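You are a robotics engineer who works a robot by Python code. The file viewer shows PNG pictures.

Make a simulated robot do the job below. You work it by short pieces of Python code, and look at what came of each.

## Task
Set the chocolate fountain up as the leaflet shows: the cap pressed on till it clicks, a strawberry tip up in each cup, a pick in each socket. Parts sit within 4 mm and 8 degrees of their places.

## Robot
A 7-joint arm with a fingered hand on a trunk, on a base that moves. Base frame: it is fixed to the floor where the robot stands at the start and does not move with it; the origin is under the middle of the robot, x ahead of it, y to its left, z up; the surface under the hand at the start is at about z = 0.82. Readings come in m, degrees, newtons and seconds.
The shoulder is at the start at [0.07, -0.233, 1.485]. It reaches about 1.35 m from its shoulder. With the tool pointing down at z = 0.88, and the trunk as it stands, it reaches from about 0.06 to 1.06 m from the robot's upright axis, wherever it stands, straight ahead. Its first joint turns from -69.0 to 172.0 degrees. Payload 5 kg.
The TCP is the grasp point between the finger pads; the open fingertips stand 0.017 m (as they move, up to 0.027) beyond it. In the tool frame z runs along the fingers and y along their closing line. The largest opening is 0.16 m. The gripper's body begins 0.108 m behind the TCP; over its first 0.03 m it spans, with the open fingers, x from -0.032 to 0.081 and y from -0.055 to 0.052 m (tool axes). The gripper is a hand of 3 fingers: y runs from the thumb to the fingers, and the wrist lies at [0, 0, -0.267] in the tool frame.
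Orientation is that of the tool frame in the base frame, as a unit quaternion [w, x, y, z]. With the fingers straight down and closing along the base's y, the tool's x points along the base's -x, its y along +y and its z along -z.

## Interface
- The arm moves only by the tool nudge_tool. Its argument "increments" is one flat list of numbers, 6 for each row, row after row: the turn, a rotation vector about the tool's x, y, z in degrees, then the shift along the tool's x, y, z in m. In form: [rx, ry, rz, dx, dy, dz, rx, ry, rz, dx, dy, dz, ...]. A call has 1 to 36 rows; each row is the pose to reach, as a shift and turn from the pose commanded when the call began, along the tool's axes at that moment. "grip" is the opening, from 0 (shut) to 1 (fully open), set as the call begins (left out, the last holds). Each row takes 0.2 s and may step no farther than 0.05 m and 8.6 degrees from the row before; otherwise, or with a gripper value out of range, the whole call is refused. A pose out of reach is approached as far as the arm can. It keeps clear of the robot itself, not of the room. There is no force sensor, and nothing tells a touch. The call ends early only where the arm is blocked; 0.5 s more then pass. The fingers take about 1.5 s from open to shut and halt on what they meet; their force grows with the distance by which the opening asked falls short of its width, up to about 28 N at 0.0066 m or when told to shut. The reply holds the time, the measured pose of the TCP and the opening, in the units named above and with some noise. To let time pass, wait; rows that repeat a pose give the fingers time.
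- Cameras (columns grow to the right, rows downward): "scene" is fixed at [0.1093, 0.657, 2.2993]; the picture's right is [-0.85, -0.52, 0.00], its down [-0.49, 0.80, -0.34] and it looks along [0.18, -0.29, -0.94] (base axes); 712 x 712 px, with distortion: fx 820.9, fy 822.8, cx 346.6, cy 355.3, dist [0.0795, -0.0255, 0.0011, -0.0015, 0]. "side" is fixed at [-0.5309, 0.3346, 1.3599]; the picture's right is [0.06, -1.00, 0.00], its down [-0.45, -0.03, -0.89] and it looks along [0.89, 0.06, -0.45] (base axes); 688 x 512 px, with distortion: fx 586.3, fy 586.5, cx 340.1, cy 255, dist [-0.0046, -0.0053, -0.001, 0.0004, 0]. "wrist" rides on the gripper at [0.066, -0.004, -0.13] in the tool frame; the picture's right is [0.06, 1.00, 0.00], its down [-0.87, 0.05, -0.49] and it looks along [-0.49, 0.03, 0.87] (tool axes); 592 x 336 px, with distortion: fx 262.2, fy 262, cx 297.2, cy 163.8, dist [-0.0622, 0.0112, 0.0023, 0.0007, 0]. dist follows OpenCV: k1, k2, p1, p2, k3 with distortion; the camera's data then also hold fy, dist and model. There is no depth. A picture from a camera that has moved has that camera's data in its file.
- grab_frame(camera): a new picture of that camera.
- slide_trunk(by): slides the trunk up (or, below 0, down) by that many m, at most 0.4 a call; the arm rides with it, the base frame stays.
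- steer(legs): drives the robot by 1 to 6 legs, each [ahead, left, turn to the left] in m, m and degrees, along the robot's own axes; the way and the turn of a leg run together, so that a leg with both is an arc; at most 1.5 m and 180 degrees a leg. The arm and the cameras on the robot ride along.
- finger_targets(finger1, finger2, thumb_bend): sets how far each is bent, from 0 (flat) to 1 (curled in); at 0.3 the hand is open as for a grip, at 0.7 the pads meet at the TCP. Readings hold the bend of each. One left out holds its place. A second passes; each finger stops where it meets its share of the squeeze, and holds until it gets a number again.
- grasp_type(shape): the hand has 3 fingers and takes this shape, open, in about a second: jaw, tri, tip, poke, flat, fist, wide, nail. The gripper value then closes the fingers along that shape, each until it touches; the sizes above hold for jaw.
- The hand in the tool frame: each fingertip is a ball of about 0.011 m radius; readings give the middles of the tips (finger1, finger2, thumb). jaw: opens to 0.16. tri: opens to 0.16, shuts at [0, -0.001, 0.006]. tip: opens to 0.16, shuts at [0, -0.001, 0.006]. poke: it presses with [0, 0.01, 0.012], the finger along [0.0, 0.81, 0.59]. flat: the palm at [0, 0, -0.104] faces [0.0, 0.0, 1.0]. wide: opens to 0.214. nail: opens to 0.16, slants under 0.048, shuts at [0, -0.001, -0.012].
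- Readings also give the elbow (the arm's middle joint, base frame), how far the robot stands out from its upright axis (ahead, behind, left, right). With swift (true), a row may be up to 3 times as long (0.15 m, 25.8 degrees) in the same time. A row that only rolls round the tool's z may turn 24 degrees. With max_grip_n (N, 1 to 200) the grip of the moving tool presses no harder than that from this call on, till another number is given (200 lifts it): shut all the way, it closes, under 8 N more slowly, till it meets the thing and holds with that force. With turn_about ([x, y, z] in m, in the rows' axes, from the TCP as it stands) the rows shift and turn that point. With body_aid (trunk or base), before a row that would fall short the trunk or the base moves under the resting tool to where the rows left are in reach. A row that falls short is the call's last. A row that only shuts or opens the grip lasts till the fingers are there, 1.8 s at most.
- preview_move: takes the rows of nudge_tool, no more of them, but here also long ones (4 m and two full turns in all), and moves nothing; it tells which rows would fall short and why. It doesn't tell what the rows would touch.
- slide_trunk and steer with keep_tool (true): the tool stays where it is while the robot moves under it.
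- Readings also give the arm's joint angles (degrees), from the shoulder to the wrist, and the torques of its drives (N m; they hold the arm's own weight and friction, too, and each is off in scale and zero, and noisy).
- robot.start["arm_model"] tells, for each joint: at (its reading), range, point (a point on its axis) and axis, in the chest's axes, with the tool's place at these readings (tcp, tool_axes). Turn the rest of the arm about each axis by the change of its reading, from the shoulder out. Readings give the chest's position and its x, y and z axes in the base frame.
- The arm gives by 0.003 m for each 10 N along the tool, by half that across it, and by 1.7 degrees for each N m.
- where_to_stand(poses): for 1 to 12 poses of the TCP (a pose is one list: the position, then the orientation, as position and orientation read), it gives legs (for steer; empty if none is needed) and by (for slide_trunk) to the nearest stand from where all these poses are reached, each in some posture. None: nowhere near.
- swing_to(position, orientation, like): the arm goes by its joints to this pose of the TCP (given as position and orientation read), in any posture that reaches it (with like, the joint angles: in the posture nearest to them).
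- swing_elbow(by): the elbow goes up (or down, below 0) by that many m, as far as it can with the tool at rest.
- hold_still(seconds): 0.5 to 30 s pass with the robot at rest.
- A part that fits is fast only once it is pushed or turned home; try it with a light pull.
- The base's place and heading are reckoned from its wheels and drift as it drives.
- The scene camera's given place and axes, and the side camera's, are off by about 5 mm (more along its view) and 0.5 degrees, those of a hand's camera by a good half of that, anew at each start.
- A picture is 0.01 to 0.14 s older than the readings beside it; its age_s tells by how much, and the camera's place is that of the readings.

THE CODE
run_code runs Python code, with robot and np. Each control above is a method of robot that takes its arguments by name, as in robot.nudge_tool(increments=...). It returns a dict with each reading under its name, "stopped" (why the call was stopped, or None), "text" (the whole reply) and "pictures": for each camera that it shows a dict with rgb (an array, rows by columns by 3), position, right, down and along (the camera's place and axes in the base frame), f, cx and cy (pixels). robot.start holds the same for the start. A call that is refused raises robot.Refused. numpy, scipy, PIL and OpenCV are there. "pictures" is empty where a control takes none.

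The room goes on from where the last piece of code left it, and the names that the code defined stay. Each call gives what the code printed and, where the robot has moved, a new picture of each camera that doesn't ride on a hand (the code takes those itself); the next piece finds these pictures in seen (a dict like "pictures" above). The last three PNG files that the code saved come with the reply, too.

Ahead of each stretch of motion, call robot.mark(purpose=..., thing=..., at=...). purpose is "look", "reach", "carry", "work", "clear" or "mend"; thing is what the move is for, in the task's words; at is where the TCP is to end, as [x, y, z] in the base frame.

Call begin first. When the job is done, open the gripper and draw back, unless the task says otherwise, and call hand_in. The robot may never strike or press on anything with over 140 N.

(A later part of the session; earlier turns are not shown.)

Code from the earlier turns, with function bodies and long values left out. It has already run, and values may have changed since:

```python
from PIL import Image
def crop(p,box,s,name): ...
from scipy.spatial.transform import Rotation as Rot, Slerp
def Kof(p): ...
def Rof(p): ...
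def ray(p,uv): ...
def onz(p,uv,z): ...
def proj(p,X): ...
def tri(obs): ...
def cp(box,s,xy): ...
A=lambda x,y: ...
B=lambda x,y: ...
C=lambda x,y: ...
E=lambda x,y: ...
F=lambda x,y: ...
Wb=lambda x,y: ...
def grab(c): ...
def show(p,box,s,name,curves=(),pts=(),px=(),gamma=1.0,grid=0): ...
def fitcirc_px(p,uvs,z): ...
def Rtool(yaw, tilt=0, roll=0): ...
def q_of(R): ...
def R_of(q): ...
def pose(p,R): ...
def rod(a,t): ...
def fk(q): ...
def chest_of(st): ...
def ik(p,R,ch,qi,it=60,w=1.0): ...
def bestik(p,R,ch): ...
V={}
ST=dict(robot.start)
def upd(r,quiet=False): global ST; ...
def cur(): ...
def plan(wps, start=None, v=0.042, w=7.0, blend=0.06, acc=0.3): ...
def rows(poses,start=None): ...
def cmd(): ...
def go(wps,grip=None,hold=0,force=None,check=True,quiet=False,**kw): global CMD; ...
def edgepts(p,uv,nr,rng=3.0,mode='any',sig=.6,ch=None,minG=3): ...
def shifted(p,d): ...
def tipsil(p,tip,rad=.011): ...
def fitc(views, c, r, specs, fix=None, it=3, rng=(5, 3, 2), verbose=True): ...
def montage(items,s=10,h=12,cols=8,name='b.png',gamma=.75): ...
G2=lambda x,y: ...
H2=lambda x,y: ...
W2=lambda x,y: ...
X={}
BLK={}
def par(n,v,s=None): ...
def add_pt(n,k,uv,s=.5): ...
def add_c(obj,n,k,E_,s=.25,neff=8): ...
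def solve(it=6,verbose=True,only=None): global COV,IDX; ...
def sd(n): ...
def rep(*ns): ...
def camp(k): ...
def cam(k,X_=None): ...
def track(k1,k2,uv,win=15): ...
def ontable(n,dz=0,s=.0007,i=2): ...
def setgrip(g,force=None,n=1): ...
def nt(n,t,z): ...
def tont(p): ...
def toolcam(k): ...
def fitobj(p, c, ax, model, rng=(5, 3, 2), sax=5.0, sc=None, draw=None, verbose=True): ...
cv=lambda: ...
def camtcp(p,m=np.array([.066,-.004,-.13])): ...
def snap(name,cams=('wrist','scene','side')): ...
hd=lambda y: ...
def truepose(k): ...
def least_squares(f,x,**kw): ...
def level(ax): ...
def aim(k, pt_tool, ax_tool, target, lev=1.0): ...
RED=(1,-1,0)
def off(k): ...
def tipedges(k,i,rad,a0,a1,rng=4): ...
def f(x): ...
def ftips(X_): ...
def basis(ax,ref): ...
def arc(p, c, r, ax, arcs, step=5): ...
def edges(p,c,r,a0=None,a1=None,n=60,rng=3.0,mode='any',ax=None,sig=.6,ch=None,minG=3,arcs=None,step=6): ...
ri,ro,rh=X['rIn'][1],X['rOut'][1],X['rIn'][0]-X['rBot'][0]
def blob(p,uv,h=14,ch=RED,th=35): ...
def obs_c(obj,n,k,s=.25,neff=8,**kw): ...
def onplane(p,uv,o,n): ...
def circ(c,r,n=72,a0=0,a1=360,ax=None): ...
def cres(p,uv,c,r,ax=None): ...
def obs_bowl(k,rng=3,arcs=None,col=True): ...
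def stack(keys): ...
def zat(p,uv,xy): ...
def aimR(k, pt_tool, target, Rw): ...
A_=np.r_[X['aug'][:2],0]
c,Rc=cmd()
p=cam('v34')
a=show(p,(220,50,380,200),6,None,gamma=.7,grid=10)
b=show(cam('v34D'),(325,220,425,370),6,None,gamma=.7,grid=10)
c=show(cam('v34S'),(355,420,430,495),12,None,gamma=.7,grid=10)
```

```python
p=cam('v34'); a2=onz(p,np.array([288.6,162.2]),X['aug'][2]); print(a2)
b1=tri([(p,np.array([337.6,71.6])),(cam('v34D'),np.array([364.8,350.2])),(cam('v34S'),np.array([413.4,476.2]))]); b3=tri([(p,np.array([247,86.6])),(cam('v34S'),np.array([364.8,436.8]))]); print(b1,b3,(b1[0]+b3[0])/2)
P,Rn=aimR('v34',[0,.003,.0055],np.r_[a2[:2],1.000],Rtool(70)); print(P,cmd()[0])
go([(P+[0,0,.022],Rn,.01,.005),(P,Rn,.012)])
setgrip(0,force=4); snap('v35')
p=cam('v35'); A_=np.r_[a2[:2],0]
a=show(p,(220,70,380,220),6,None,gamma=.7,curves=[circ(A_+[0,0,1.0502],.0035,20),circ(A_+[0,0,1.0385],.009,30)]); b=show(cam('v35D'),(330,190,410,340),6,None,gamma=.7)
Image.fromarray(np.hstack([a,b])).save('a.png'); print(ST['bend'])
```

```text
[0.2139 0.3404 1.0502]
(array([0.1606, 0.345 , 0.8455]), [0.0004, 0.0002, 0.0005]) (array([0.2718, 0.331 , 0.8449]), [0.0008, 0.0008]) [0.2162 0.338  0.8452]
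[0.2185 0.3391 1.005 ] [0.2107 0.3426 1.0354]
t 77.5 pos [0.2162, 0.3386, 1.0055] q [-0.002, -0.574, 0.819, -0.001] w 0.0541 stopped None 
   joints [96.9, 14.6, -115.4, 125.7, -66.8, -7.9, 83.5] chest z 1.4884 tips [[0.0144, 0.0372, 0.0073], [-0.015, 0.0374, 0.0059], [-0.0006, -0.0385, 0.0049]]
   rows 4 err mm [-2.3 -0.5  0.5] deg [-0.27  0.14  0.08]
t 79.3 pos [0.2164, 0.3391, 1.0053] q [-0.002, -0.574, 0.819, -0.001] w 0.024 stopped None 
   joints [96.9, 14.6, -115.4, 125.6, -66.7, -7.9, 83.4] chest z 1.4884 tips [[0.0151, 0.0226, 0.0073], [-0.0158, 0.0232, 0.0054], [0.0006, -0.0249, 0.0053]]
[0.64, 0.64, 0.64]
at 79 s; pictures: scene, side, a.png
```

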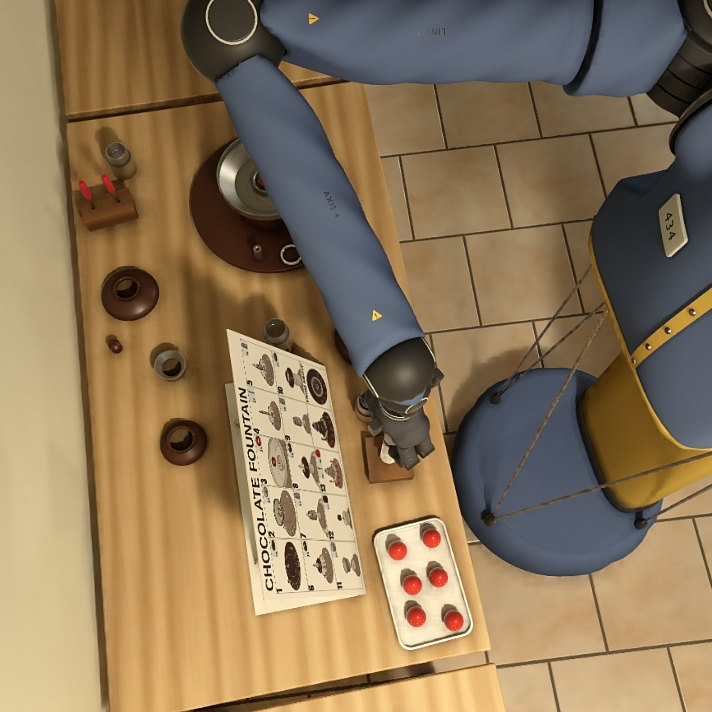

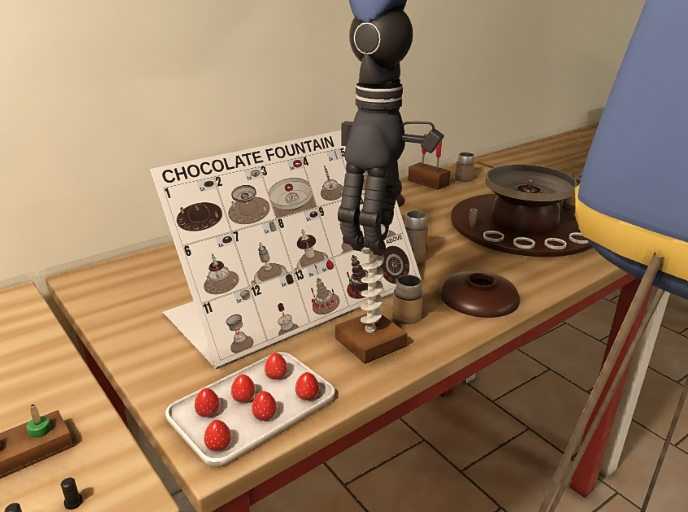

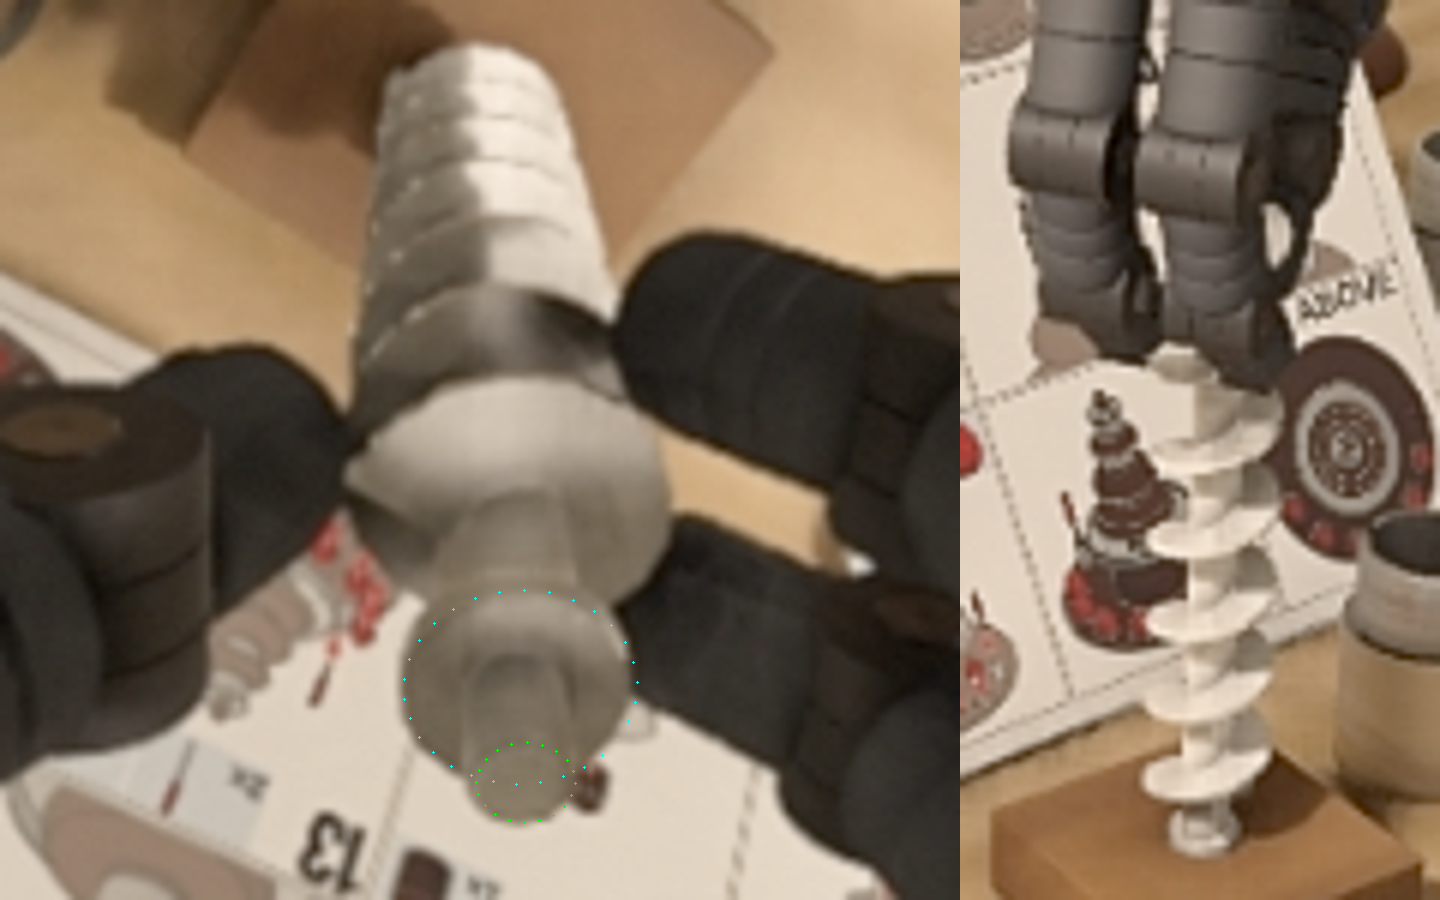

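```python
setgrip(0,force=12); snap('v36')
print(np.abs(V['v36']['rgb'][70:200,270:330].astype(float)-V['v35']['rgb'][70:200,270:330]).mean(), track('v35','v36',(299,80))-[299,80])
robot.mark(purpose='carry',thing='auger',at=[0.70,0.009,1.06])
if np.linalg.norm(track('v35','v36',(299,80))-[299,80])<1.5:
    c,Rc=cmd(); go([(c+[0,0,.045],Rc,.008)]); snap('v37'); k='v37'
else: k='v36'
p=cam(k)
a=show(p,(220,50,380,220),6,None,gamma=.7,grid=10); b=show(cam(k+'D'),(330,200,415,370),6,None,gamma=.7,grid=10)
Image.fromarray(np.hstack([a,b])).save('a.png'); print(ST['bend'])
```

```text
t 80.0 pos [0.2163, 0.3391, 1.0054] q [-0.002, -0.574, 0.819, -0.001] w 0.0217 stopped None 
   joints [96.9, 14.6, -115.4, 125.6, -66.7, -7.9, 83.4] chest z 1.4884 tips [[0.0151, 0.0226, 0.0073], [-0.0147, 0.0224, 0.0061], [-0.0004, -0.0219, 0.0044]]
5.500940170940171 [-0.0577  0.1067]
t 81.6 pos [0.2155, 0.3396, 1.051] q [-0.002, -0.574, 0.819, 0.0] w 0.0226 stopped None 
   joints [101.0, 15.2, -112.9, 127.9, -67.8, -3.6, 85.4] chest z 1.4845 tips [[0.0151, 0.0226, 0.0073], [-0.0147, 0.0224, 0.0061], [-0.0004, -0.0219, 0.0044]]
   rows 6 err mm [-3.   0.5  1. ] deg [-0.17  0.2   0.08]
[0.64, 0.65, 0.64]
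at 82 s; pictures: scene, side, a.png
```

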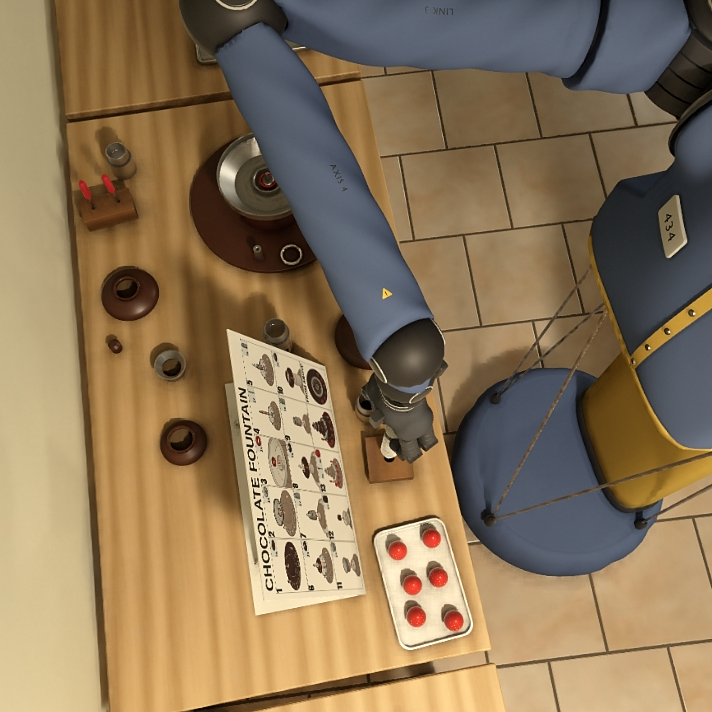

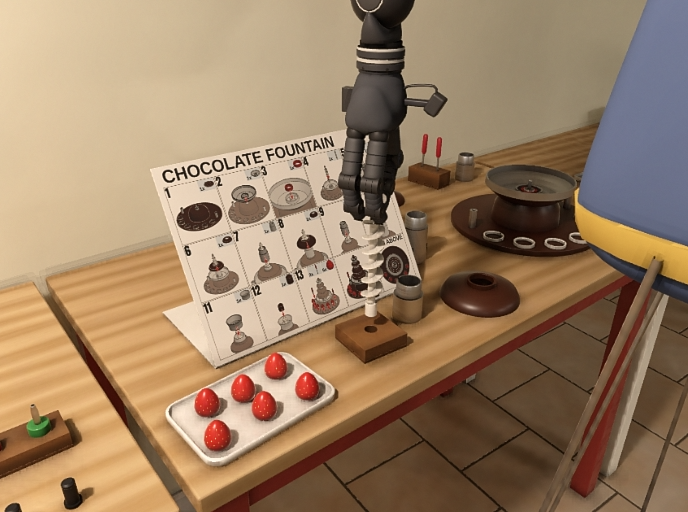

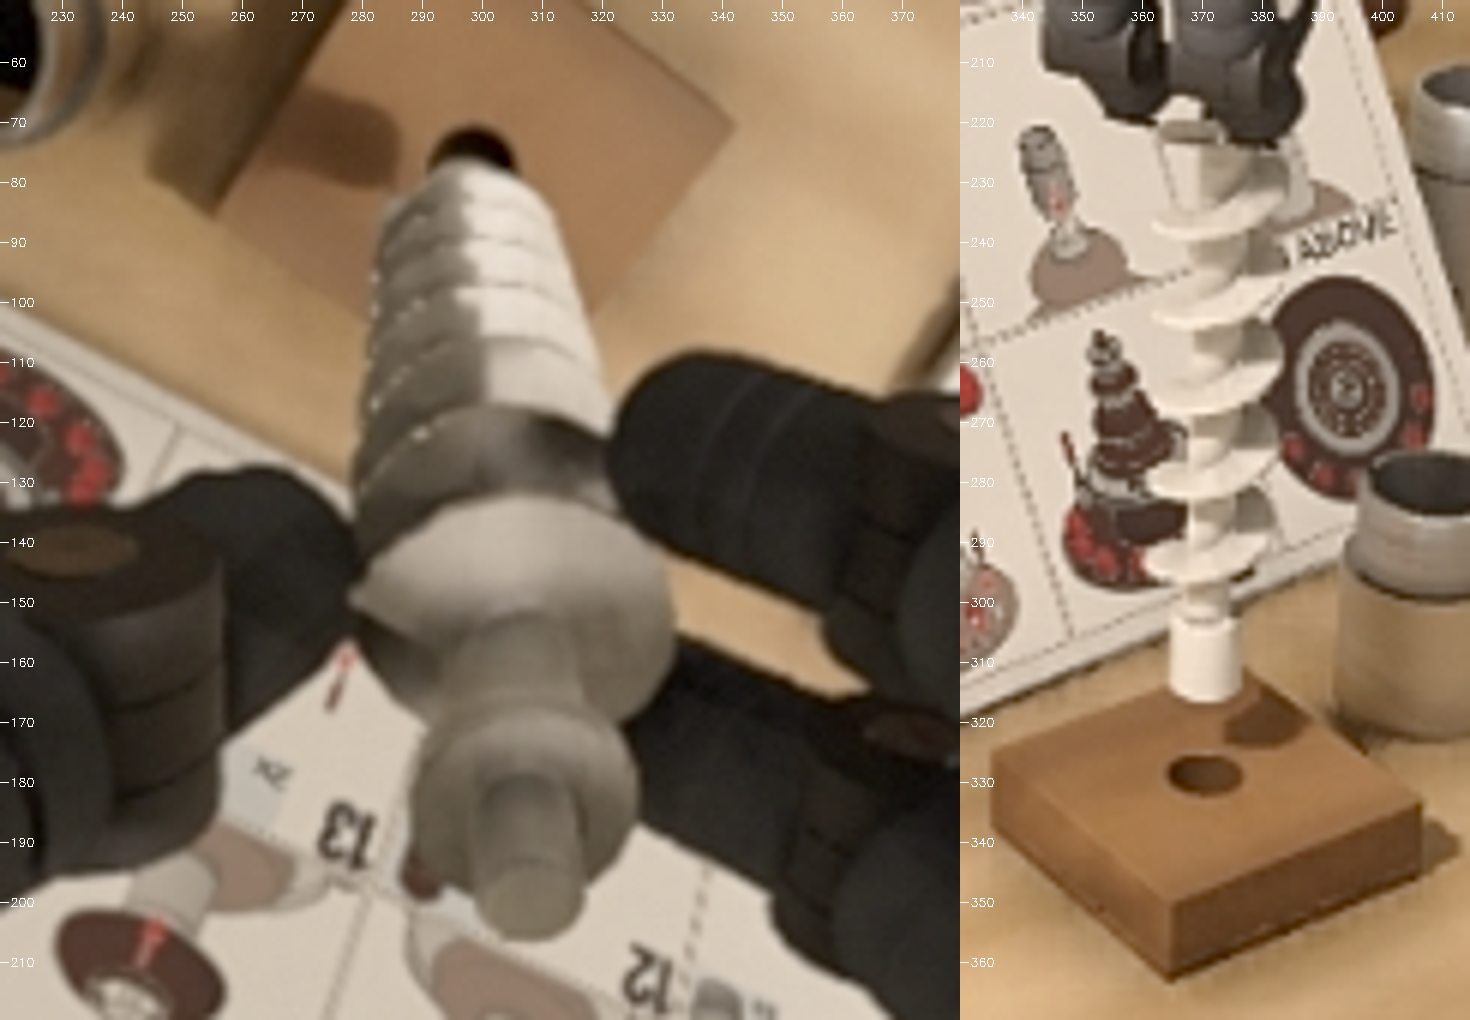

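```python
print([ (track('v36','v37',q,9)-q).round(2) for q in [np.array(q,float) for q in [(300,83),(299,98),(303,134),(307,195)]]])
par('hole',[.216,.338,.845]); par('blkT2',b1[0]); par('blk32',b3[0])
add_pt('blkT2','v34',(337.6,71.6)); add_pt('blkT2','v34D',(364.8,350.2)); add_pt('blkT2','v34S',(413.4,476.2)); add_pt('blk32','v34',(247,86.6)); add_pt('blk32','v34S',(364.8,436.8))
add_pt('blkT2','v37',(342.2,70.8)); add_pt('blk32','v37',(255.2,85.4)); add_pt('blkT2','v36',track('v35','v36',(348.6,78.0),9)); add_pt('blkT2','v35',(348.6,78.0))
add_pt('hole','v37D',(370.4,328.9),.3); add_pt('hole','v37',(298.2,77.6),.4)
BLK[('t','hole','z')]=(['hole','blkT2','blk32','blkT'],lambda X_:np.r_[X_['hole']-(X_['blkT2']+X_['blk32'])/2,X_['hole'][2]-X_['blkT'][2]]/.0004,1.)
solve(); rep('hole','blkT2','blk32','oF')
tp,R=truepose('v36'); print('hole in tool at v36',R.inv().apply(np.r_[X['hole'][:2],.826]-tp))
tp,R=truepose('v37'); D_=cam('v37D')
a=show(D_,(355,290,390,325),24,None,gamma=1.2,grid=5); b=show(toolcam('v37'),(280,160,335,215),15,None,gamma=.8,grid=10)
b=np.vstack([b,np.zeros((a.shape[0]-b.shape[0],b.shape[1],3),np.uint8)]); Image.fromarray(np.hstack([a,b])).save('a.png')
```

```text
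[array([0.69, 1.78]), array([0.07, 0.48]), array([-0.87,  0.5 ]), array([155.22,  69.21])]
cost 295.6 it 3
wrist [-0.9  2.3 -5.1] [-0.08 -0.09 -0.06] +- [0.3 0.3 0.4] [0.08 0.06 0.06]
scene [ 1.   0.5 -2.9] [-0.27 -0.15 -0.18] +- [3.1 2.6 1.4] [0.1  0.11 0.17]
side [-2.1  2.5 -3.8] [-0.44  0.09 -0.6 ] +- [3.1 2.2 2.4] [0.11 0.16 0.14]
bad []
hole       [0.2162 0.338  0.8451] +- [0.5 0.5 1.1]
blkT2      [0.1607 0.3449 0.8451] +- [0.5 0.5 1.2]
blk32      [0.2717 0.3311 0.8452] +- [0.7 0.6 1.6]
oF         [0.6997 0.0085] +- [0.4 0.3]
hole in tool at v36 [ 0.0009 -0.0004  0.1792]
at 82 s; pictures: a.png
```

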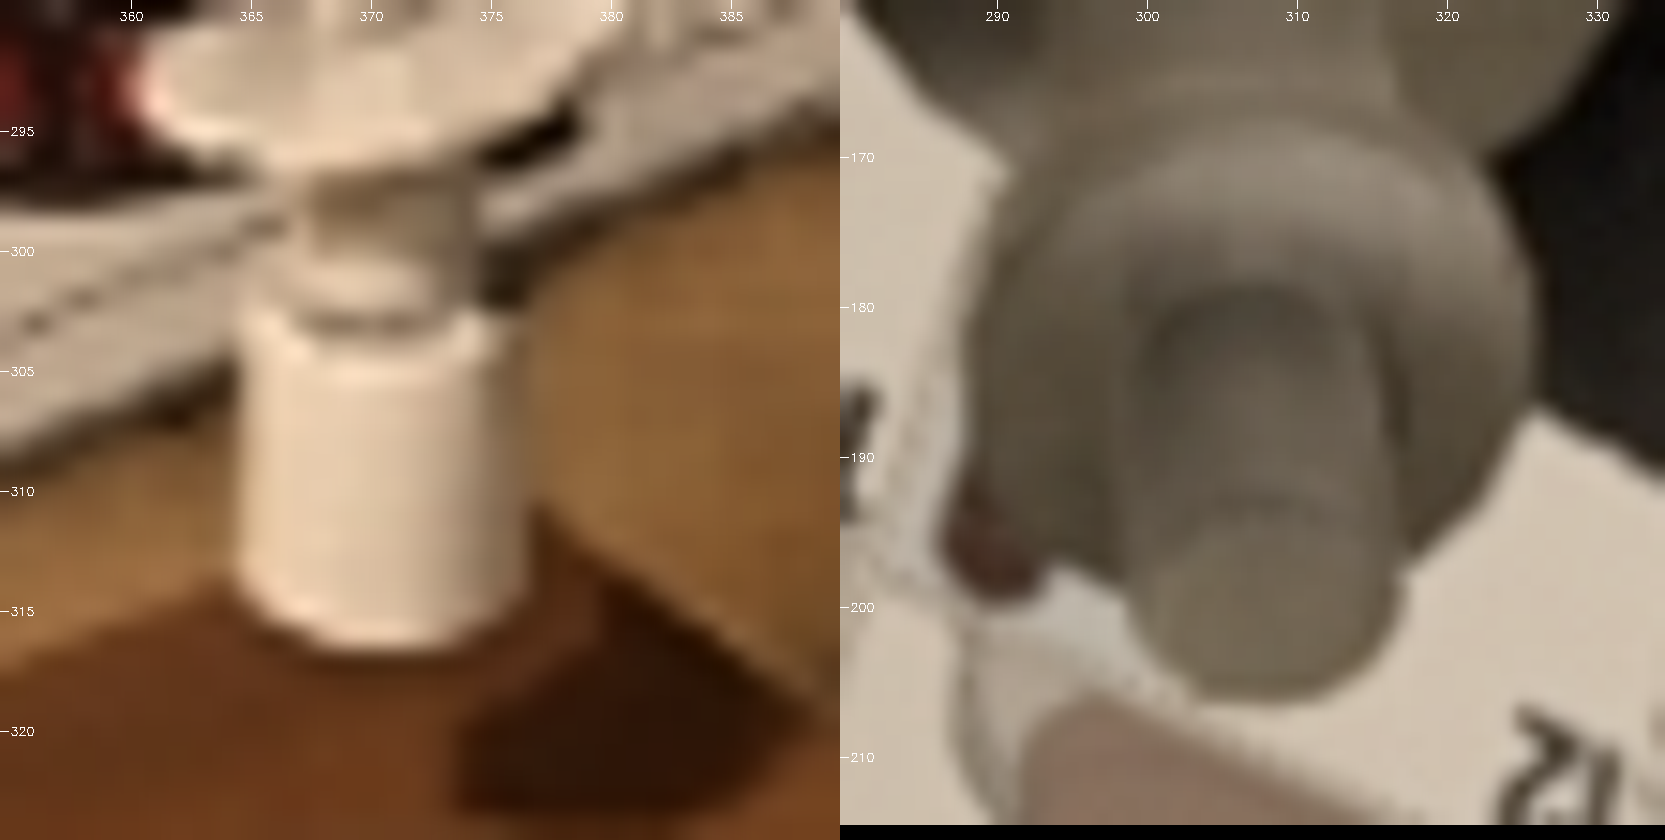

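```python
def helix(top,bot,ph,r=.0168,pitch=.024,s0=.031,s1=.19,n=400,hand=1):
    a=(top-bot)/np.linalg.norm(top-bot); a,u,w=basis(a,[1,0,0.]); s=np.linspace(s0,s1,n); t=ph-hand*2*np.pi*s/pitch
    return top-s[:,None]*a+r*(np.cos(t)[:,None]*u+np.sin(t)[:,None]*w)
def sil(p,top,bot,r,ss):
    a=(top-bot)/np.linalg.norm(top-bot); o=[]; nr=[]
    for s in ss:
        c=top-s*a; d=p['position']-c; dp=d-a*(d@a); D=np.linalg.norm(dp); u=dp/D; w=np.cross(a,u); al=np.arccos(r/D)
        for sg in (1,-1):
            n=np.cos(al)*u+sg*np.sin(al)*w; q=proj(p,c+r*n); t=proj(p,c+r*n+a*.001)-q; t/=np.linalg.norm(t); m=np.array([t[1],-t[0]]); m*=np.sign((proj(p,c+r*1.1*n)-q)@m); o.append(q); nr.append(m)
    return np.array(o),np.array(nr)
def linedist(p,uv,top,bot):
    d=ray(p,uv); a=(top-bot)/np.linalg.norm(top-bot); n=np.cross(d,a); n/=np.linalg.norm(n,axis=-1,keepdims=True); return np.abs(n@(top-p['position']))
def augfit(k,top,bot,hubD,pinW,draw=None):
    p=toolcam(k); tp,R=truepose(k); Dk=cam(k+'D')
    for it in range(3):
        uv,nr=sil(p,top,bot,.0166,np.arange(.075,.18,.004)); e=edgepts(p,uv,nr,3 if it==0 else 2,'any',ch=(1,0,-1),minG=2)
        def f(x):
            t,b=x[:3],x[3:6]
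            return np.r_[(linedist(p,e,t,b)-x[6])/.0004*.4,(proj(p,t)-pinW)/.4,(proj(Dk,tp+R.apply(b))-hubD)/.25,(t[2]-top0[2])/.0007,(x[6]-.0166)/.0004]
        top0=top.copy(); s=least_squares(f,np.r_[top,bot,.0166],loss='soft_l1',x_scale=.001); top,bot=s.x[:3],s.x[3:6]
    print('top',top,'bot',bot,'r',s.x[6].round(4),'len',np.linalg.norm(top-bot).round(4),'world bot',tp+R.apply(bot),'axis',R.apply(top-bot)/np.linalg.norm(top-bot))
    if draw: show(p,(260,60,350,215),6,draw,px=e,curves=[np.linspace(top,bot,40)],gamma=.8)
    return top,bot
at,ab=augfit('v37',np.array([-.0005,.004,-.0445]),np.array([0,0,.179]),np.array([370.5,313.4]),np.array([307.9,199.6]),'a.png')
```

```text
top [-0.0004  0.0037 -0.0443] bot [-0.0007 -0.0017  0.1783] r 0.016 len 0.2227 world bot [0.218  0.3391 0.8725] axis [-0.0205  0.0089  0.9998]
at 82 s; pictures: a.png
```

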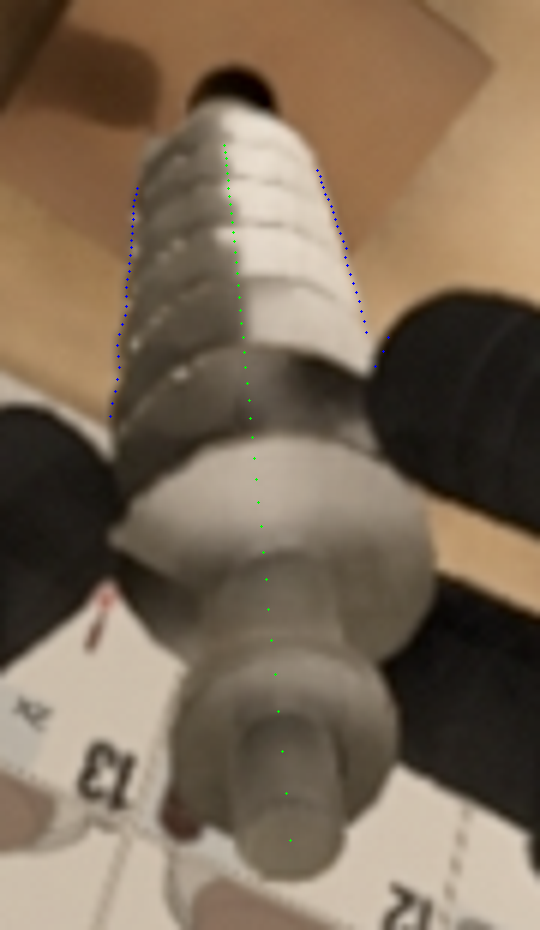

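```python
aax=(at-ab)/np.linalg.norm(at-ab)
P,Rn=aim('v37',ab,aax,np.r_[X['oF'],.936]); print(P)
c,Rc=cmd()
go([((c[0]+.02,c[1]-.02,1.135),Rc,None,.04),((.45,.13,1.14),Rn,None,.15),(P+[0,0,.025],Rn,None,.02),(P,Rn,.012)],acc=.18)
snap('v38')
tp,R=truepose('v38'); Dk=cam('v38D')
a=show(Dk,(505,140,555,205),14,None,gamma=.8,grid=10,pts=[tp+R.apply(ab),X['peg']]); b=show(cam('v38'),(240,40,370,222),5,None,gamma=.8,grid=10,curves=[circ(np.r_[X['oB2'],X['bCol2'][0]],X['bCol2'][1],40),np.linspace(tp+R.apply(at),tp+R.apply(ab),30)])
Image.fromarray(np.hstack([a,b])).save('a.png'); show(cam('v38S'),(240,130,300,200),12,'b.png',gamma=.8,grid=10,pts=[tp+R.apply(ab),X['peg']]);
```

```text
[0.7039 0.0069 1.1135]
t 87.1 pos [0.7025, 0.0068, 1.1154] q [-0.006, -0.575, 0.818, 0.007] w 0.0221 stopped None 
   joints [116.3, 73.9, -122.8, 112.9, -80.4, 4.4, 12.7] chest z 1.4839 tips [[0.0151, 0.0213, 0.0058], [-0.0147, 0.0224, 0.0061], [0.0005, -0.0219, 0.0048]]
   rows 23 err mm [-1.4 -0.1  1.9] deg [-0.28 -0.14  0.24]
at 87 s; pictures: scene, side, a.png, b.png
```

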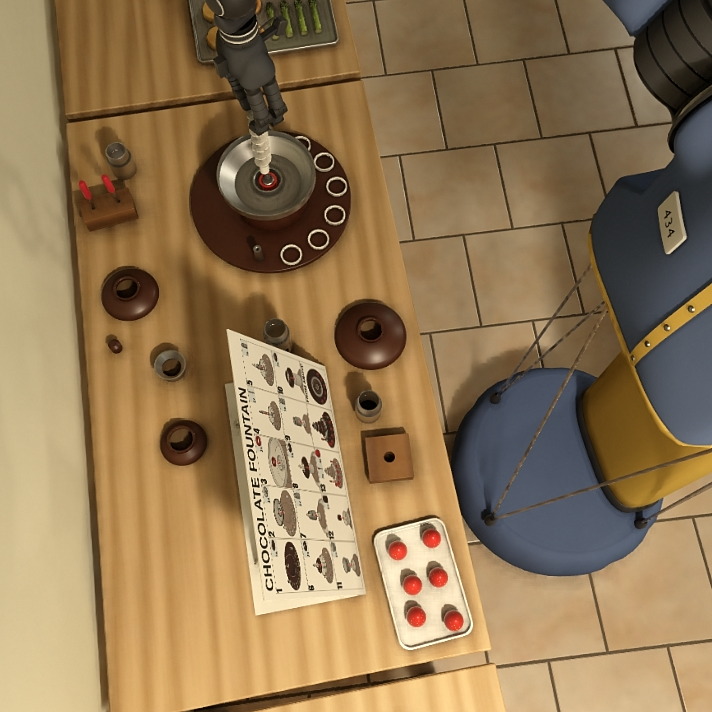

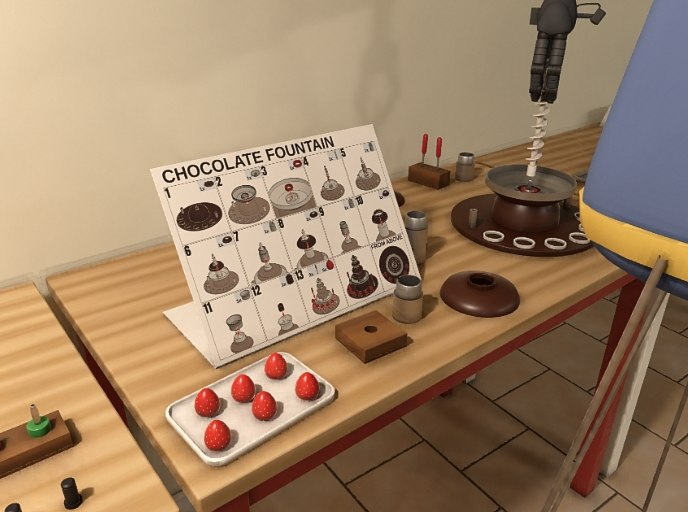

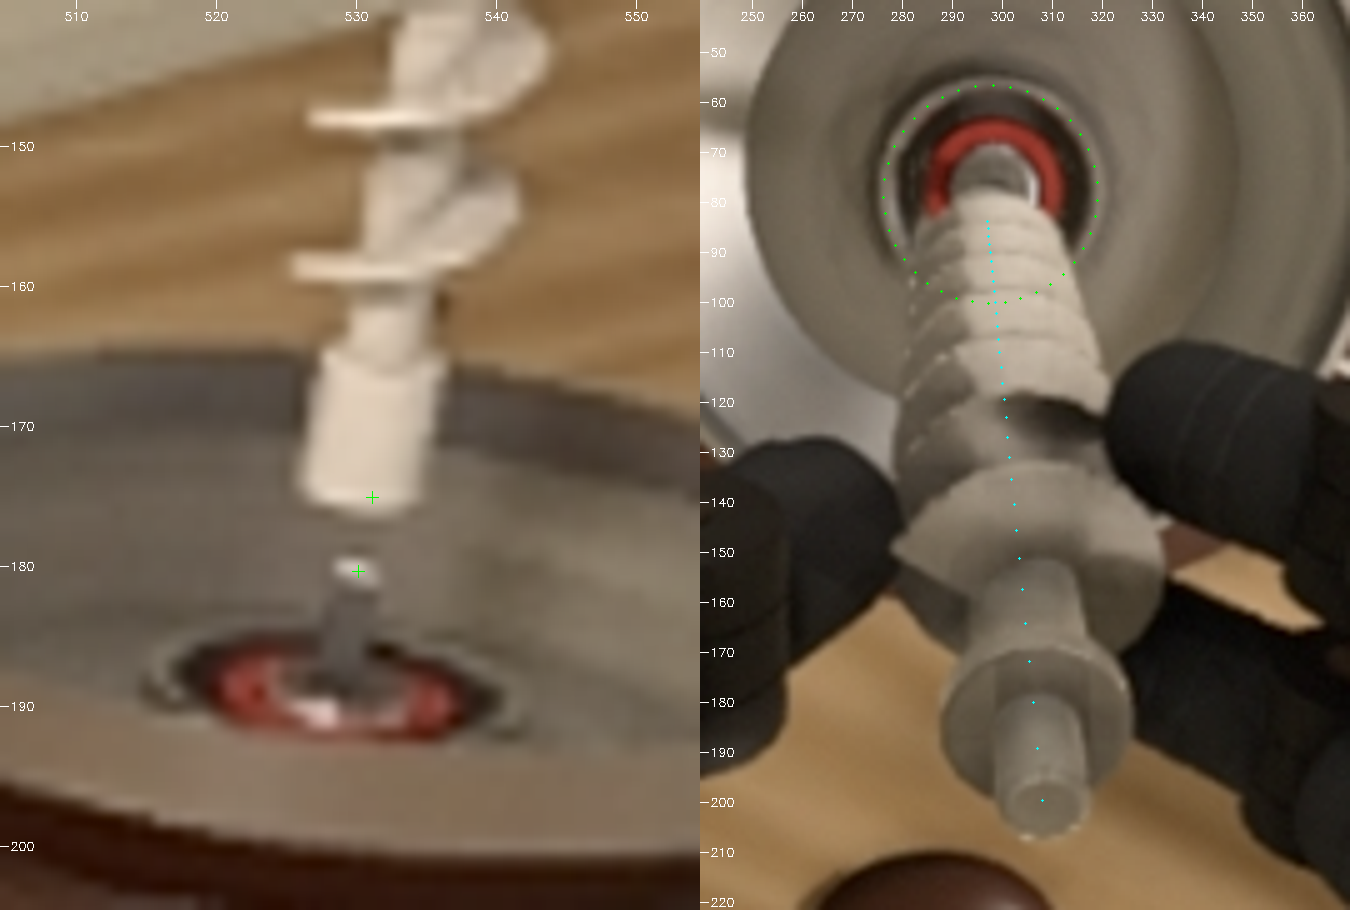

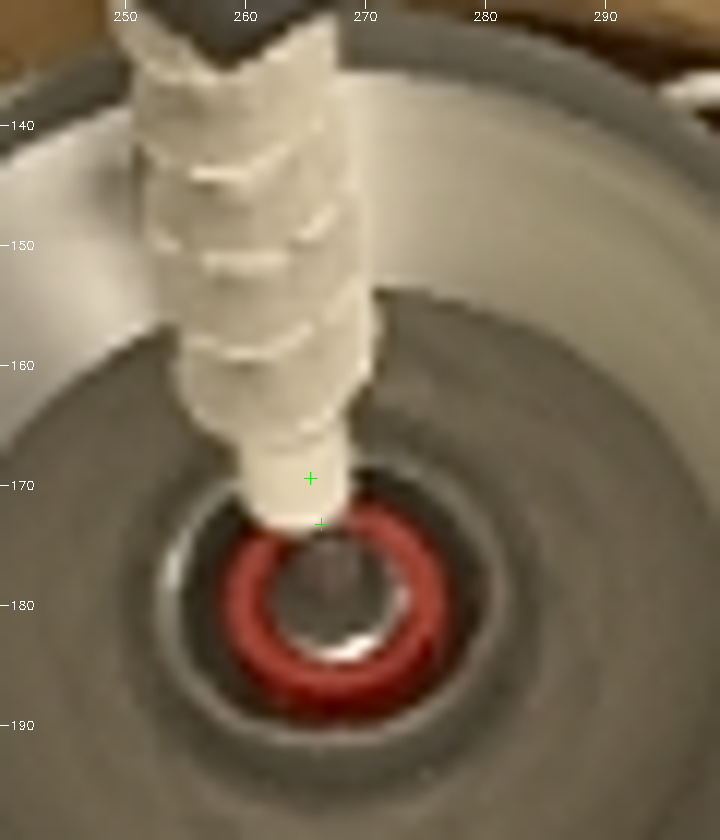

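```python
def localcam(k,refs):
    # fixed camera with its principal point nudged so that the reference points fit exactly
    p=dict(cam(k)); d=np.mean([np.array(uv)-proj(p,P) for P,uv in refs],0); p['cx']+=d[0]; p['cy']+=d[1]; return p,d
Sx=cam('v38S'); eR=edges(Sx,np.r_[X['oF'],.9042],ro,mode='in',ch=RED,rng=2,arcs=[(60,120),(240,300)]); eI=edges(Sx,np.r_[X['oF'],.9042],ri,mode='out',ch=RED,rng=2,arcs=[(-120,120)])
def fo(d):
    p=dict(Sx); p['cx']+=d[0]; p['cy']+=d[1]; return np.r_[cres(p,eR,np.r_[X['oF'],.9042],ro+d[2]),cres(p,eI,np.r_[X['oF'],.9042],ri-d[2])]
dS=least_squares(fo,[0,0,0.],loss='soft_l1',f_scale=.3).x; print('scene ring offset',dS)
Dx=cam('v38D'); uv,nr=sil(Dx,X['peg'],X['peg']-[0,0,.02],.0037,[.003,.006,.009]); eP=edgepts(Dx,uv,nr,1.5,'out',minG=2); print(eP-uv)
print('peg in side: predicted',proj(Dx,X['peg']))
def fixedcams(k):
    S_=dict(cam(k+'S')); S_['cx']+=dS[0]; S_['cy']+=dS[1]; D_=dict(cam(k+'D')); D_['cx']+=dD[0]; D_['cy']+=dD[1]; return S_,D_
dD=np.array([530.0,180.3])-proj(Dx,X['peg']); print(dD)
def augfit2(k,top,bot,pinW,draw=None):
    p=toolcam(k); tp,R=truepose(k); S_,D_=fixedcams(k); W=lambda q:tp+R.apply(q); L=np.linalg.norm(top-bot)
    for it in range(3):
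        uv,nr=sil(p,top,bot,.016,np.arange(.075,.18,.004)); e=edgepts(p,uv,nr,2.5,'any',minG=4)
        uv,nr=sil(D_,W(top),W(bot),.009,np.arange(L-.018,L-.001,.002)); eD=edgepts(D_,uv,nr,2,'in',minG=8)
        uv,nr=sil(S_,W(top),W(bot),.009,np.arange(L-.01,L-.0005,.002)); eS=edgepts(S_,uv,nr,2,'in',ch=(0,1,0),minG=8)
        bD=edges(D_,W(bot),.009,mode='in',rng=1.5,arcs=[(-50,50)],step=12,minG=8); bS=edges(S_,W(bot),.009,mode='in',ch=(0,1,0),rng=2,arcs=[(-70,70)],step=12,minG=8)
        def f(x):
            t,b=x[:3],x[3:6]
            o=[(linedist(p,e,t,b)-x[6])/.0004*.3,(proj(p,t)-pinW)/.4,[(t[2]+.0443)/.0007,(x[6]-.016)/.0004,(np.linalg.norm(t-b)-.2227)/.001,(x[7]-.009)/.0004]]
            if len(eD): o.append((linedist(D_,eD,W(t),W(b))-x[7])/.0004*.5)
            if len(eS): o.append((linedist(S_,eS,W(t),W(b))-x[7])/.0004*.5)
            if len(bD): o.append(cres(D_,bD,W(b),x[7])/.3*.5)
            if len(bS): o.append(cres(S_,bS,W(b),x[7])/.3*.5)
            return np.concatenate(o)
        s=least_squares(f,np.r_[top,bot,.016,.009],loss='soft_l1',x_scale=.001); top,bot=s.x[:3],s.x[3:6]
    print('top',top,'bot',bot,'r',s.x[6:].round(4),'world bot',W(bot),'off mm',((W(bot)[:2]-X['oF'])*1000).round(1),'axis',R.apply(top-bot)/np.linalg.norm(top-bot),'cost %.1f'%s.cost)
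    if draw:
        cD=proj(D_,W(bot)).round().astype(int); cS=proj(S_,W(bot)).round().astype(int)
        a=show(D_,(cD[0]-15,cD[1]-22,cD[0]+15,cD[1]+18),14,None,px=np.vstack([eD,bD]),gamma=.8); b=show(S_,(cS[0]-15,cS[1]-20,cS[0]+15,cS[1]+20),14,None,px=np.vstack([eS,bS]),gamma=.8); c=show(p,(260,70,340,210),4,None,px=e,gamma=.8)
        Image.fromarray(np.hstack([a,b,c])).save(draw)
    return top,bot
obs_bowl('v38',2,[(-120,120)],col=False); solve(4,False); print(X['e_v38'])
at,ab=augfit2('v38',at,ab,np.array([308.0,200.6]),'a.png')
```

```text
scene ring offset [0.1227 0.2015 0.0008]
Traceback (most recent call last):
  File "code67", line 9, in <module>
    Dx=cam('v38D'); uv,nr=sil(Dx,X['peg'],X['peg']-[0,0,.02],.0037,[.003,.006,.009]); eP=edgepts(Dx,uv,nr,1.5,'out',minG=2); print(eP-uv)
                                                                                                                                   ~~^~~
ValueError: operands could not be broadcast together with shapes (5,2) (6,2)
at 87 s; pictures: none, as the robot has not moved
```

```python
def fixedcams(k):
    S_=dict(cam(k+'S')); S_['cx']+=dS[0]; S_['cy']+=dS[1]; D_=dict(cam(k+'D')); D_['cx']+=dD[0]; D_['cy']+=dD[1]; return S_,D_
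obs_bowl('v38',2,[(-120,120)],col=False); solve(4,False); print(X['e_v38'])
Dx=cam('v38D'); g=Dx['rgb'][177:183,526:535,1].astype(float); g=np.clip(g-np.median(g)-15,0,None); yy,xx=np.mgrid[177:183,526:535]; pk=np.array([(g*xx).sum(),(g*yy).sum()])/g.sum()
dD=pk-proj(Dx,X['peg']); print(pk,dD)
def augfit2(k,top,bot,pinW,draw=None):
    p=toolcam(k); tp,R=truepose(k); S_,D_=fixedcams(k); W=lambda q:tp+R.apply(q); L=np.linalg.norm(top-bot)
    for it in range(3):
        uv,nr=sil(p,top,bot,.016,np.arange(.075,.18,.004)); e=edgepts(p,uv,nr,2.5,'any',minG=4)
        uv,nr=sil(D_,W(top),W(bot),.009,np.arange(L-.018,L-.001,.002)); eD=edgepts(D_,uv,nr,2,'in',minG=8)
        uv,nr=sil(S_,W(top),W(bot),.009,np.arange(L-.01,L-.0005,.002)); eS=edgepts(S_,uv,nr,2,'in',ch=(0,1,0),minG=8)
        bD=edges(D_,W(bot),.009,mode='in',rng=1.5,arcs=[(-50,50)],step=12,minG=8); bS=edges(S_,W(bot),.009,mode='in',ch=(0,1,0),rng=2,arcs=[(-70,70)],step=12,minG=8)
        def f(x):
            t,b=x[:3],x[3:6]
            o=[(linedist(p,e,t,b)-x[6])/.0004*.3,(proj(p,t)-pinW)/.4,[(t[2]+.0443)/.0007,(x[6]-.016)/.0004,(np.linalg.norm(t-b)-.2227)/.001,(x[7]-.009)/.0004]]
            if len(eD): o.append((linedist(D_,eD,W(t),W(b))-x[7])/.0004*.5)
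            if len(eS): o.append((linedist(S_,eS,W(t),W(b))-x[7])/.0004*.5)
            if len(bD): o.append(cres(D_,bD,W(b),x[7])/.3*.5)
            if len(bS): o.append(cres(S_,bS,W(b),x[7])/.3*.5)
            return np.concatenate(o)
        s=least_squares(f,np.r_[top,bot,.016,.009],loss='soft_l1',x_scale=.001); top,bot=s.x[:3],s.x[3:6]
    print('top',top,'bot',bot,'r',s.x[6:].round(4),'world bot',W(bot),'off mm',((W(bot)[:2]-X['oF'])*1000).round(1),'axis',R.apply(top-bot)/np.linalg.norm(top-bot),'cost %.1f'%s.cost)
    if draw:
        cD=proj(D_,W(bot)).round().astype(int); cS=proj(S_,W(bot)).round().astype(int)
        a=show(D_,(cD[0]-15,cD[1]-22,cD[0]+15,cD[1]+18),14,None,px=np.vstack([eD,bD]),gamma=.8); b=show(S_,(cS[0]-15,cS[1]-20,cS[0]+15,cS[1]+20),14,None,px=np.vstack([eS,bS]),gamma=.8); c=show(p,(260,70,340,210),4,None,px=e,gamma=.8)
        Image.fromarray(np.hstack([a,b,c])).save(draw)
    return top,bot
at,ab=augfit2('v38',at,ab,np.array([308.0,200.6]),'a.png')
```

```text
[-0.      0.0001  0.0004 -0.0009 -0.0003 -0.0001]
[529.9787 180.2175] [-0.1439 -0.142 ]
top [-0.0007  0.0038 -0.0445] bot [-0.0021 -0.0021  0.1777] r [0.0158 0.0087] world bot [0.7019 0.0098 0.9381] off mm [2.2 1.3] axis [-0.0082 -0.003   1.    ] cost 7.5
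at 87 s; pictures: a.png
```

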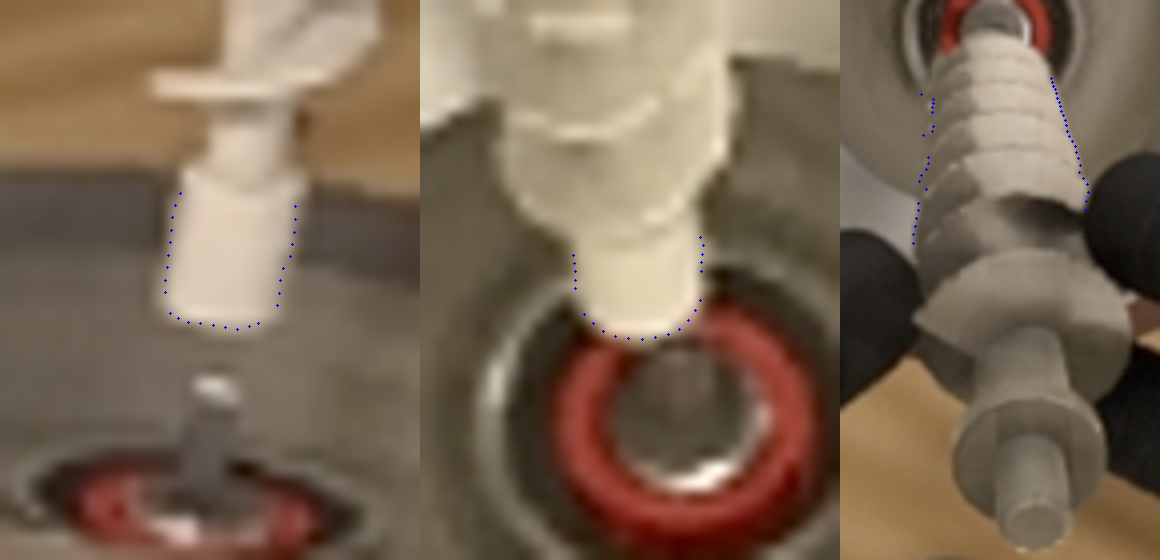

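```python
aax=(at-ab)/np.linalg.norm(at-ab)
P,Rn=aim('v38',ab,aax,np.r_[X['oF'],X['peg'][2]-.0035]); print(P,cmd()[0])
go([(P+[0,0,.010],Rn,.004,.002),(P,Rn,.003)]); snap('v39')
print(ST['joint torques'],V['v38']['st']['joint torques'],off('v39'),off('v38'))
at2,ab2=augfit2('v39',at,ab,track('v38','v39',(308.0,200.6),13),'a.png')
```

```text
[0.7032 0.0061 1.0978] [0.7039 0.0069 1.1135]
t 88.6 pos [0.7024, 0.0074, 1.1029] q [-0.01, -0.574, 0.819, 0.008] w 0.0224 stopped None 
   joints [115.3, 73.4, -123.8, 112.2, -78.9, 4.2, 12.4] chest z 1.4876 tips [[0.0149, 0.0209, 0.0064], [-0.0151, 0.0217, 0.0065], [0.0005, -0.0219, 0.0048]]
   rows 5 err mm [-0.8  1.3  5.1] deg [-0.28 -0.16  0.09]
[27.3, -16.11, 14.05, -1.93, 0.18, -0.25, 0.09] [32.43, -19.07, 18.2, -2.62, 0.2, -0.1, -0.13] [-0.0003  0.0025  0.0057] [-0.0013  0.0005  0.0023]
top [-0.0016  0.0034 -0.0446] bot [-0.     -0.0013  0.1772] r [0.0158 0.0088] world bot [0.6996 0.0086 0.9264] off mm [-0.2  0.2] axis [0.0081 0.0116 0.9999] cost 7.6
at 89 s; pictures: scene, side, a.png
```

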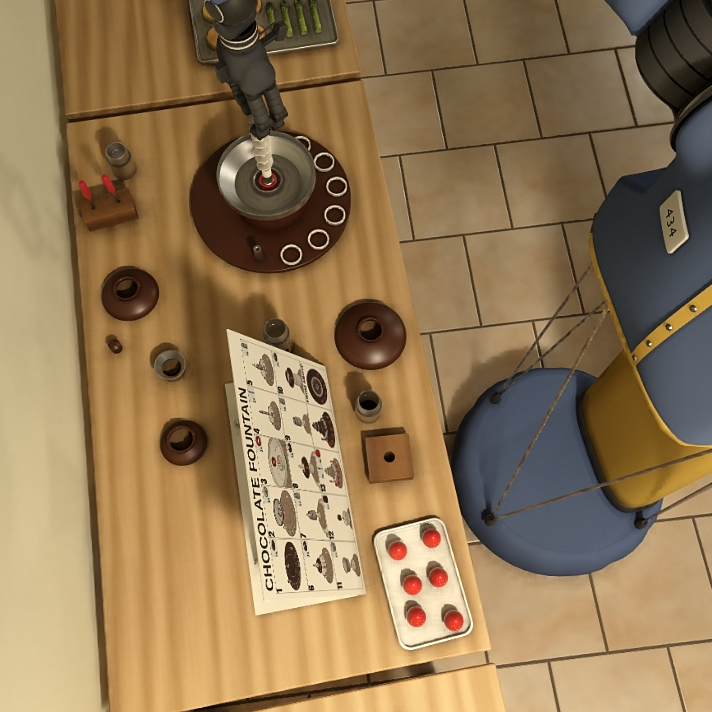

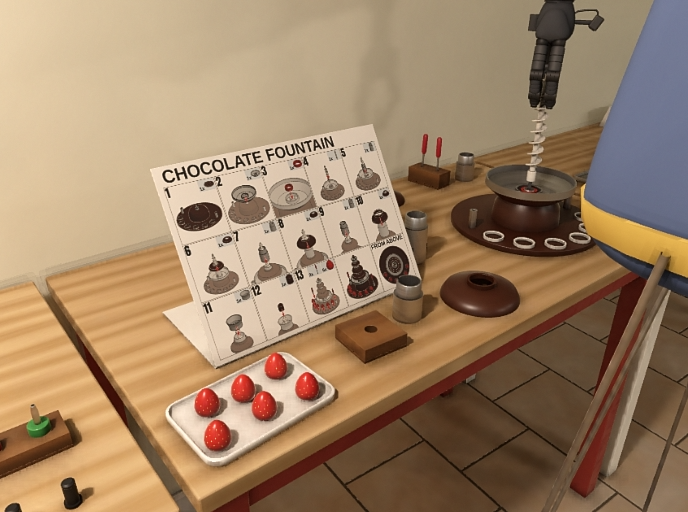

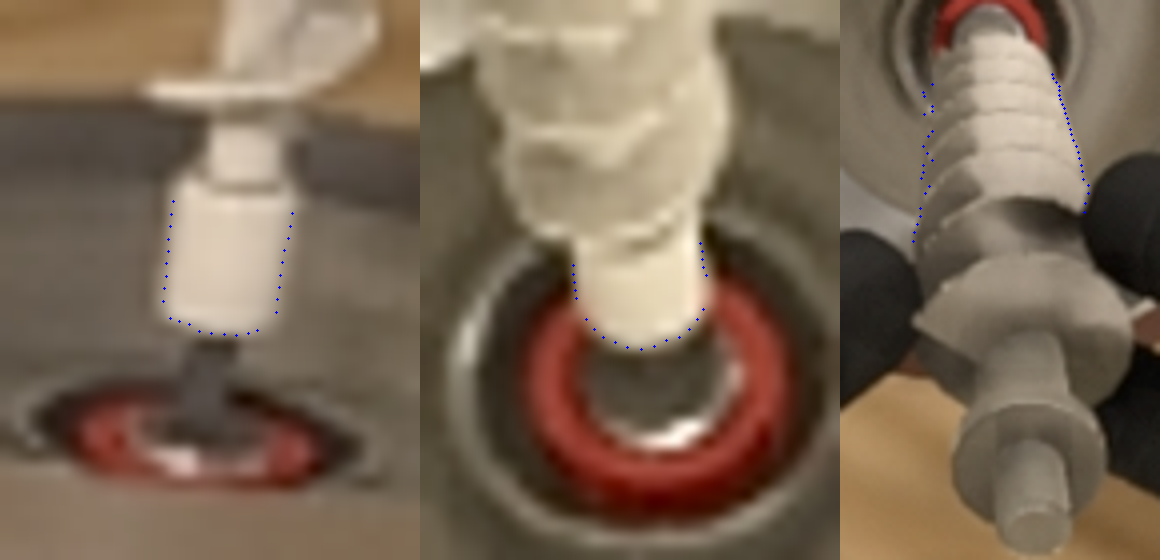

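```python
tp,R=truepose('v38'); T_=tp+R.apply(at); e=onz(cam('v38'),np.array([278.2,149.3]),T_[2]-.0312); print('end of flight',e-T_,np.degrees(np.arctan2(*(e-T_)[1::-1]))%360)
robot.mark(purpose='work',thing='auger',at=[0.70,0.009,1.083])
c0,Rc0=cmd(); o0=off('v39'); tp,R=truepose('v39'); axp=(tp+R.apply([-.001,.0024,0]))-o0   # the auger's axis at the grip, in commanded terms
lv=Rot.from_rotvec(level(R.apply(at2-ab2)).as_rotvec()*.6)
hubc=tp+R.apply(ab2)-o0
def twist(deg,dz=0):
    Rz=Rot.from_euler('z',deg,degrees=True)*lv; return hubc+Rz.apply(c0-hubc)+[0,0,dz],Rz*Rc0
for deg in (12,23):
    go([twist(deg,.0005)],w=3.); k='v40_%d'%deg; snap(k); print(deg,off(k),ST['joint torques'])
    if off(k)[2]<.0035: break
S_,D_=fixedcams(k)
Image.fromarray(np.hstack([show(D_,(515,155,545,195),14,None,gamma=.8),show(toolcam(k),(260,70,340,210),4,None,gamma=.8)])).save('a.png')
```

```text
end of flight [ 0.0108 -0.0127 -0.0312] 310.3693588382338
t 90.3 pos [0.701, 0.0066, 1.1035] q [-0.006, -0.655, 0.756, 0.012] w 0.0231 stopped None 
   joints [115.1, 73.9, -123.3, 112.6, -78.8, 3.8, 0.6] chest z 1.4874 tips [[0.0149, 0.0209, 0.0064], [-0.0151, 0.0217, 0.0065], [0.0, -0.0214, 0.0037]]
   rows 8 err mm [-1.5  1.2  5.2] deg [ 0.1  -0.06 -0.16]
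12 [-0.0014  0.0018  0.0055] [27.3, -16.68, 12.96, 0.66, 0.1, -0.31, 0.06]
t 92.1 pos [0.7019, 0.0068, 1.1032] q [0.007, 0.724, -0.69, -0.01] w 0.0233 stopped None 
   joints [115.8, 73.4, -124.3, 112.4, -78.6, 4.1, -10.2] chest z 1.4878 tips [[0.0149, 0.0209, 0.0064], [-0.0151, 0.0217, 0.0065], [0.0, -0.0214, 0.0037]]
   rows 7 err mm [-0.7  0.8  4.9] deg [ 0.02 -0.16 -0.22]
23 [-0.0006  0.0023  0.0051] [27.58, -17.39, 14.89, -1.5, 0.09, -0.05, -0.04]
at 92 s; pictures: scene, side, a.png
```

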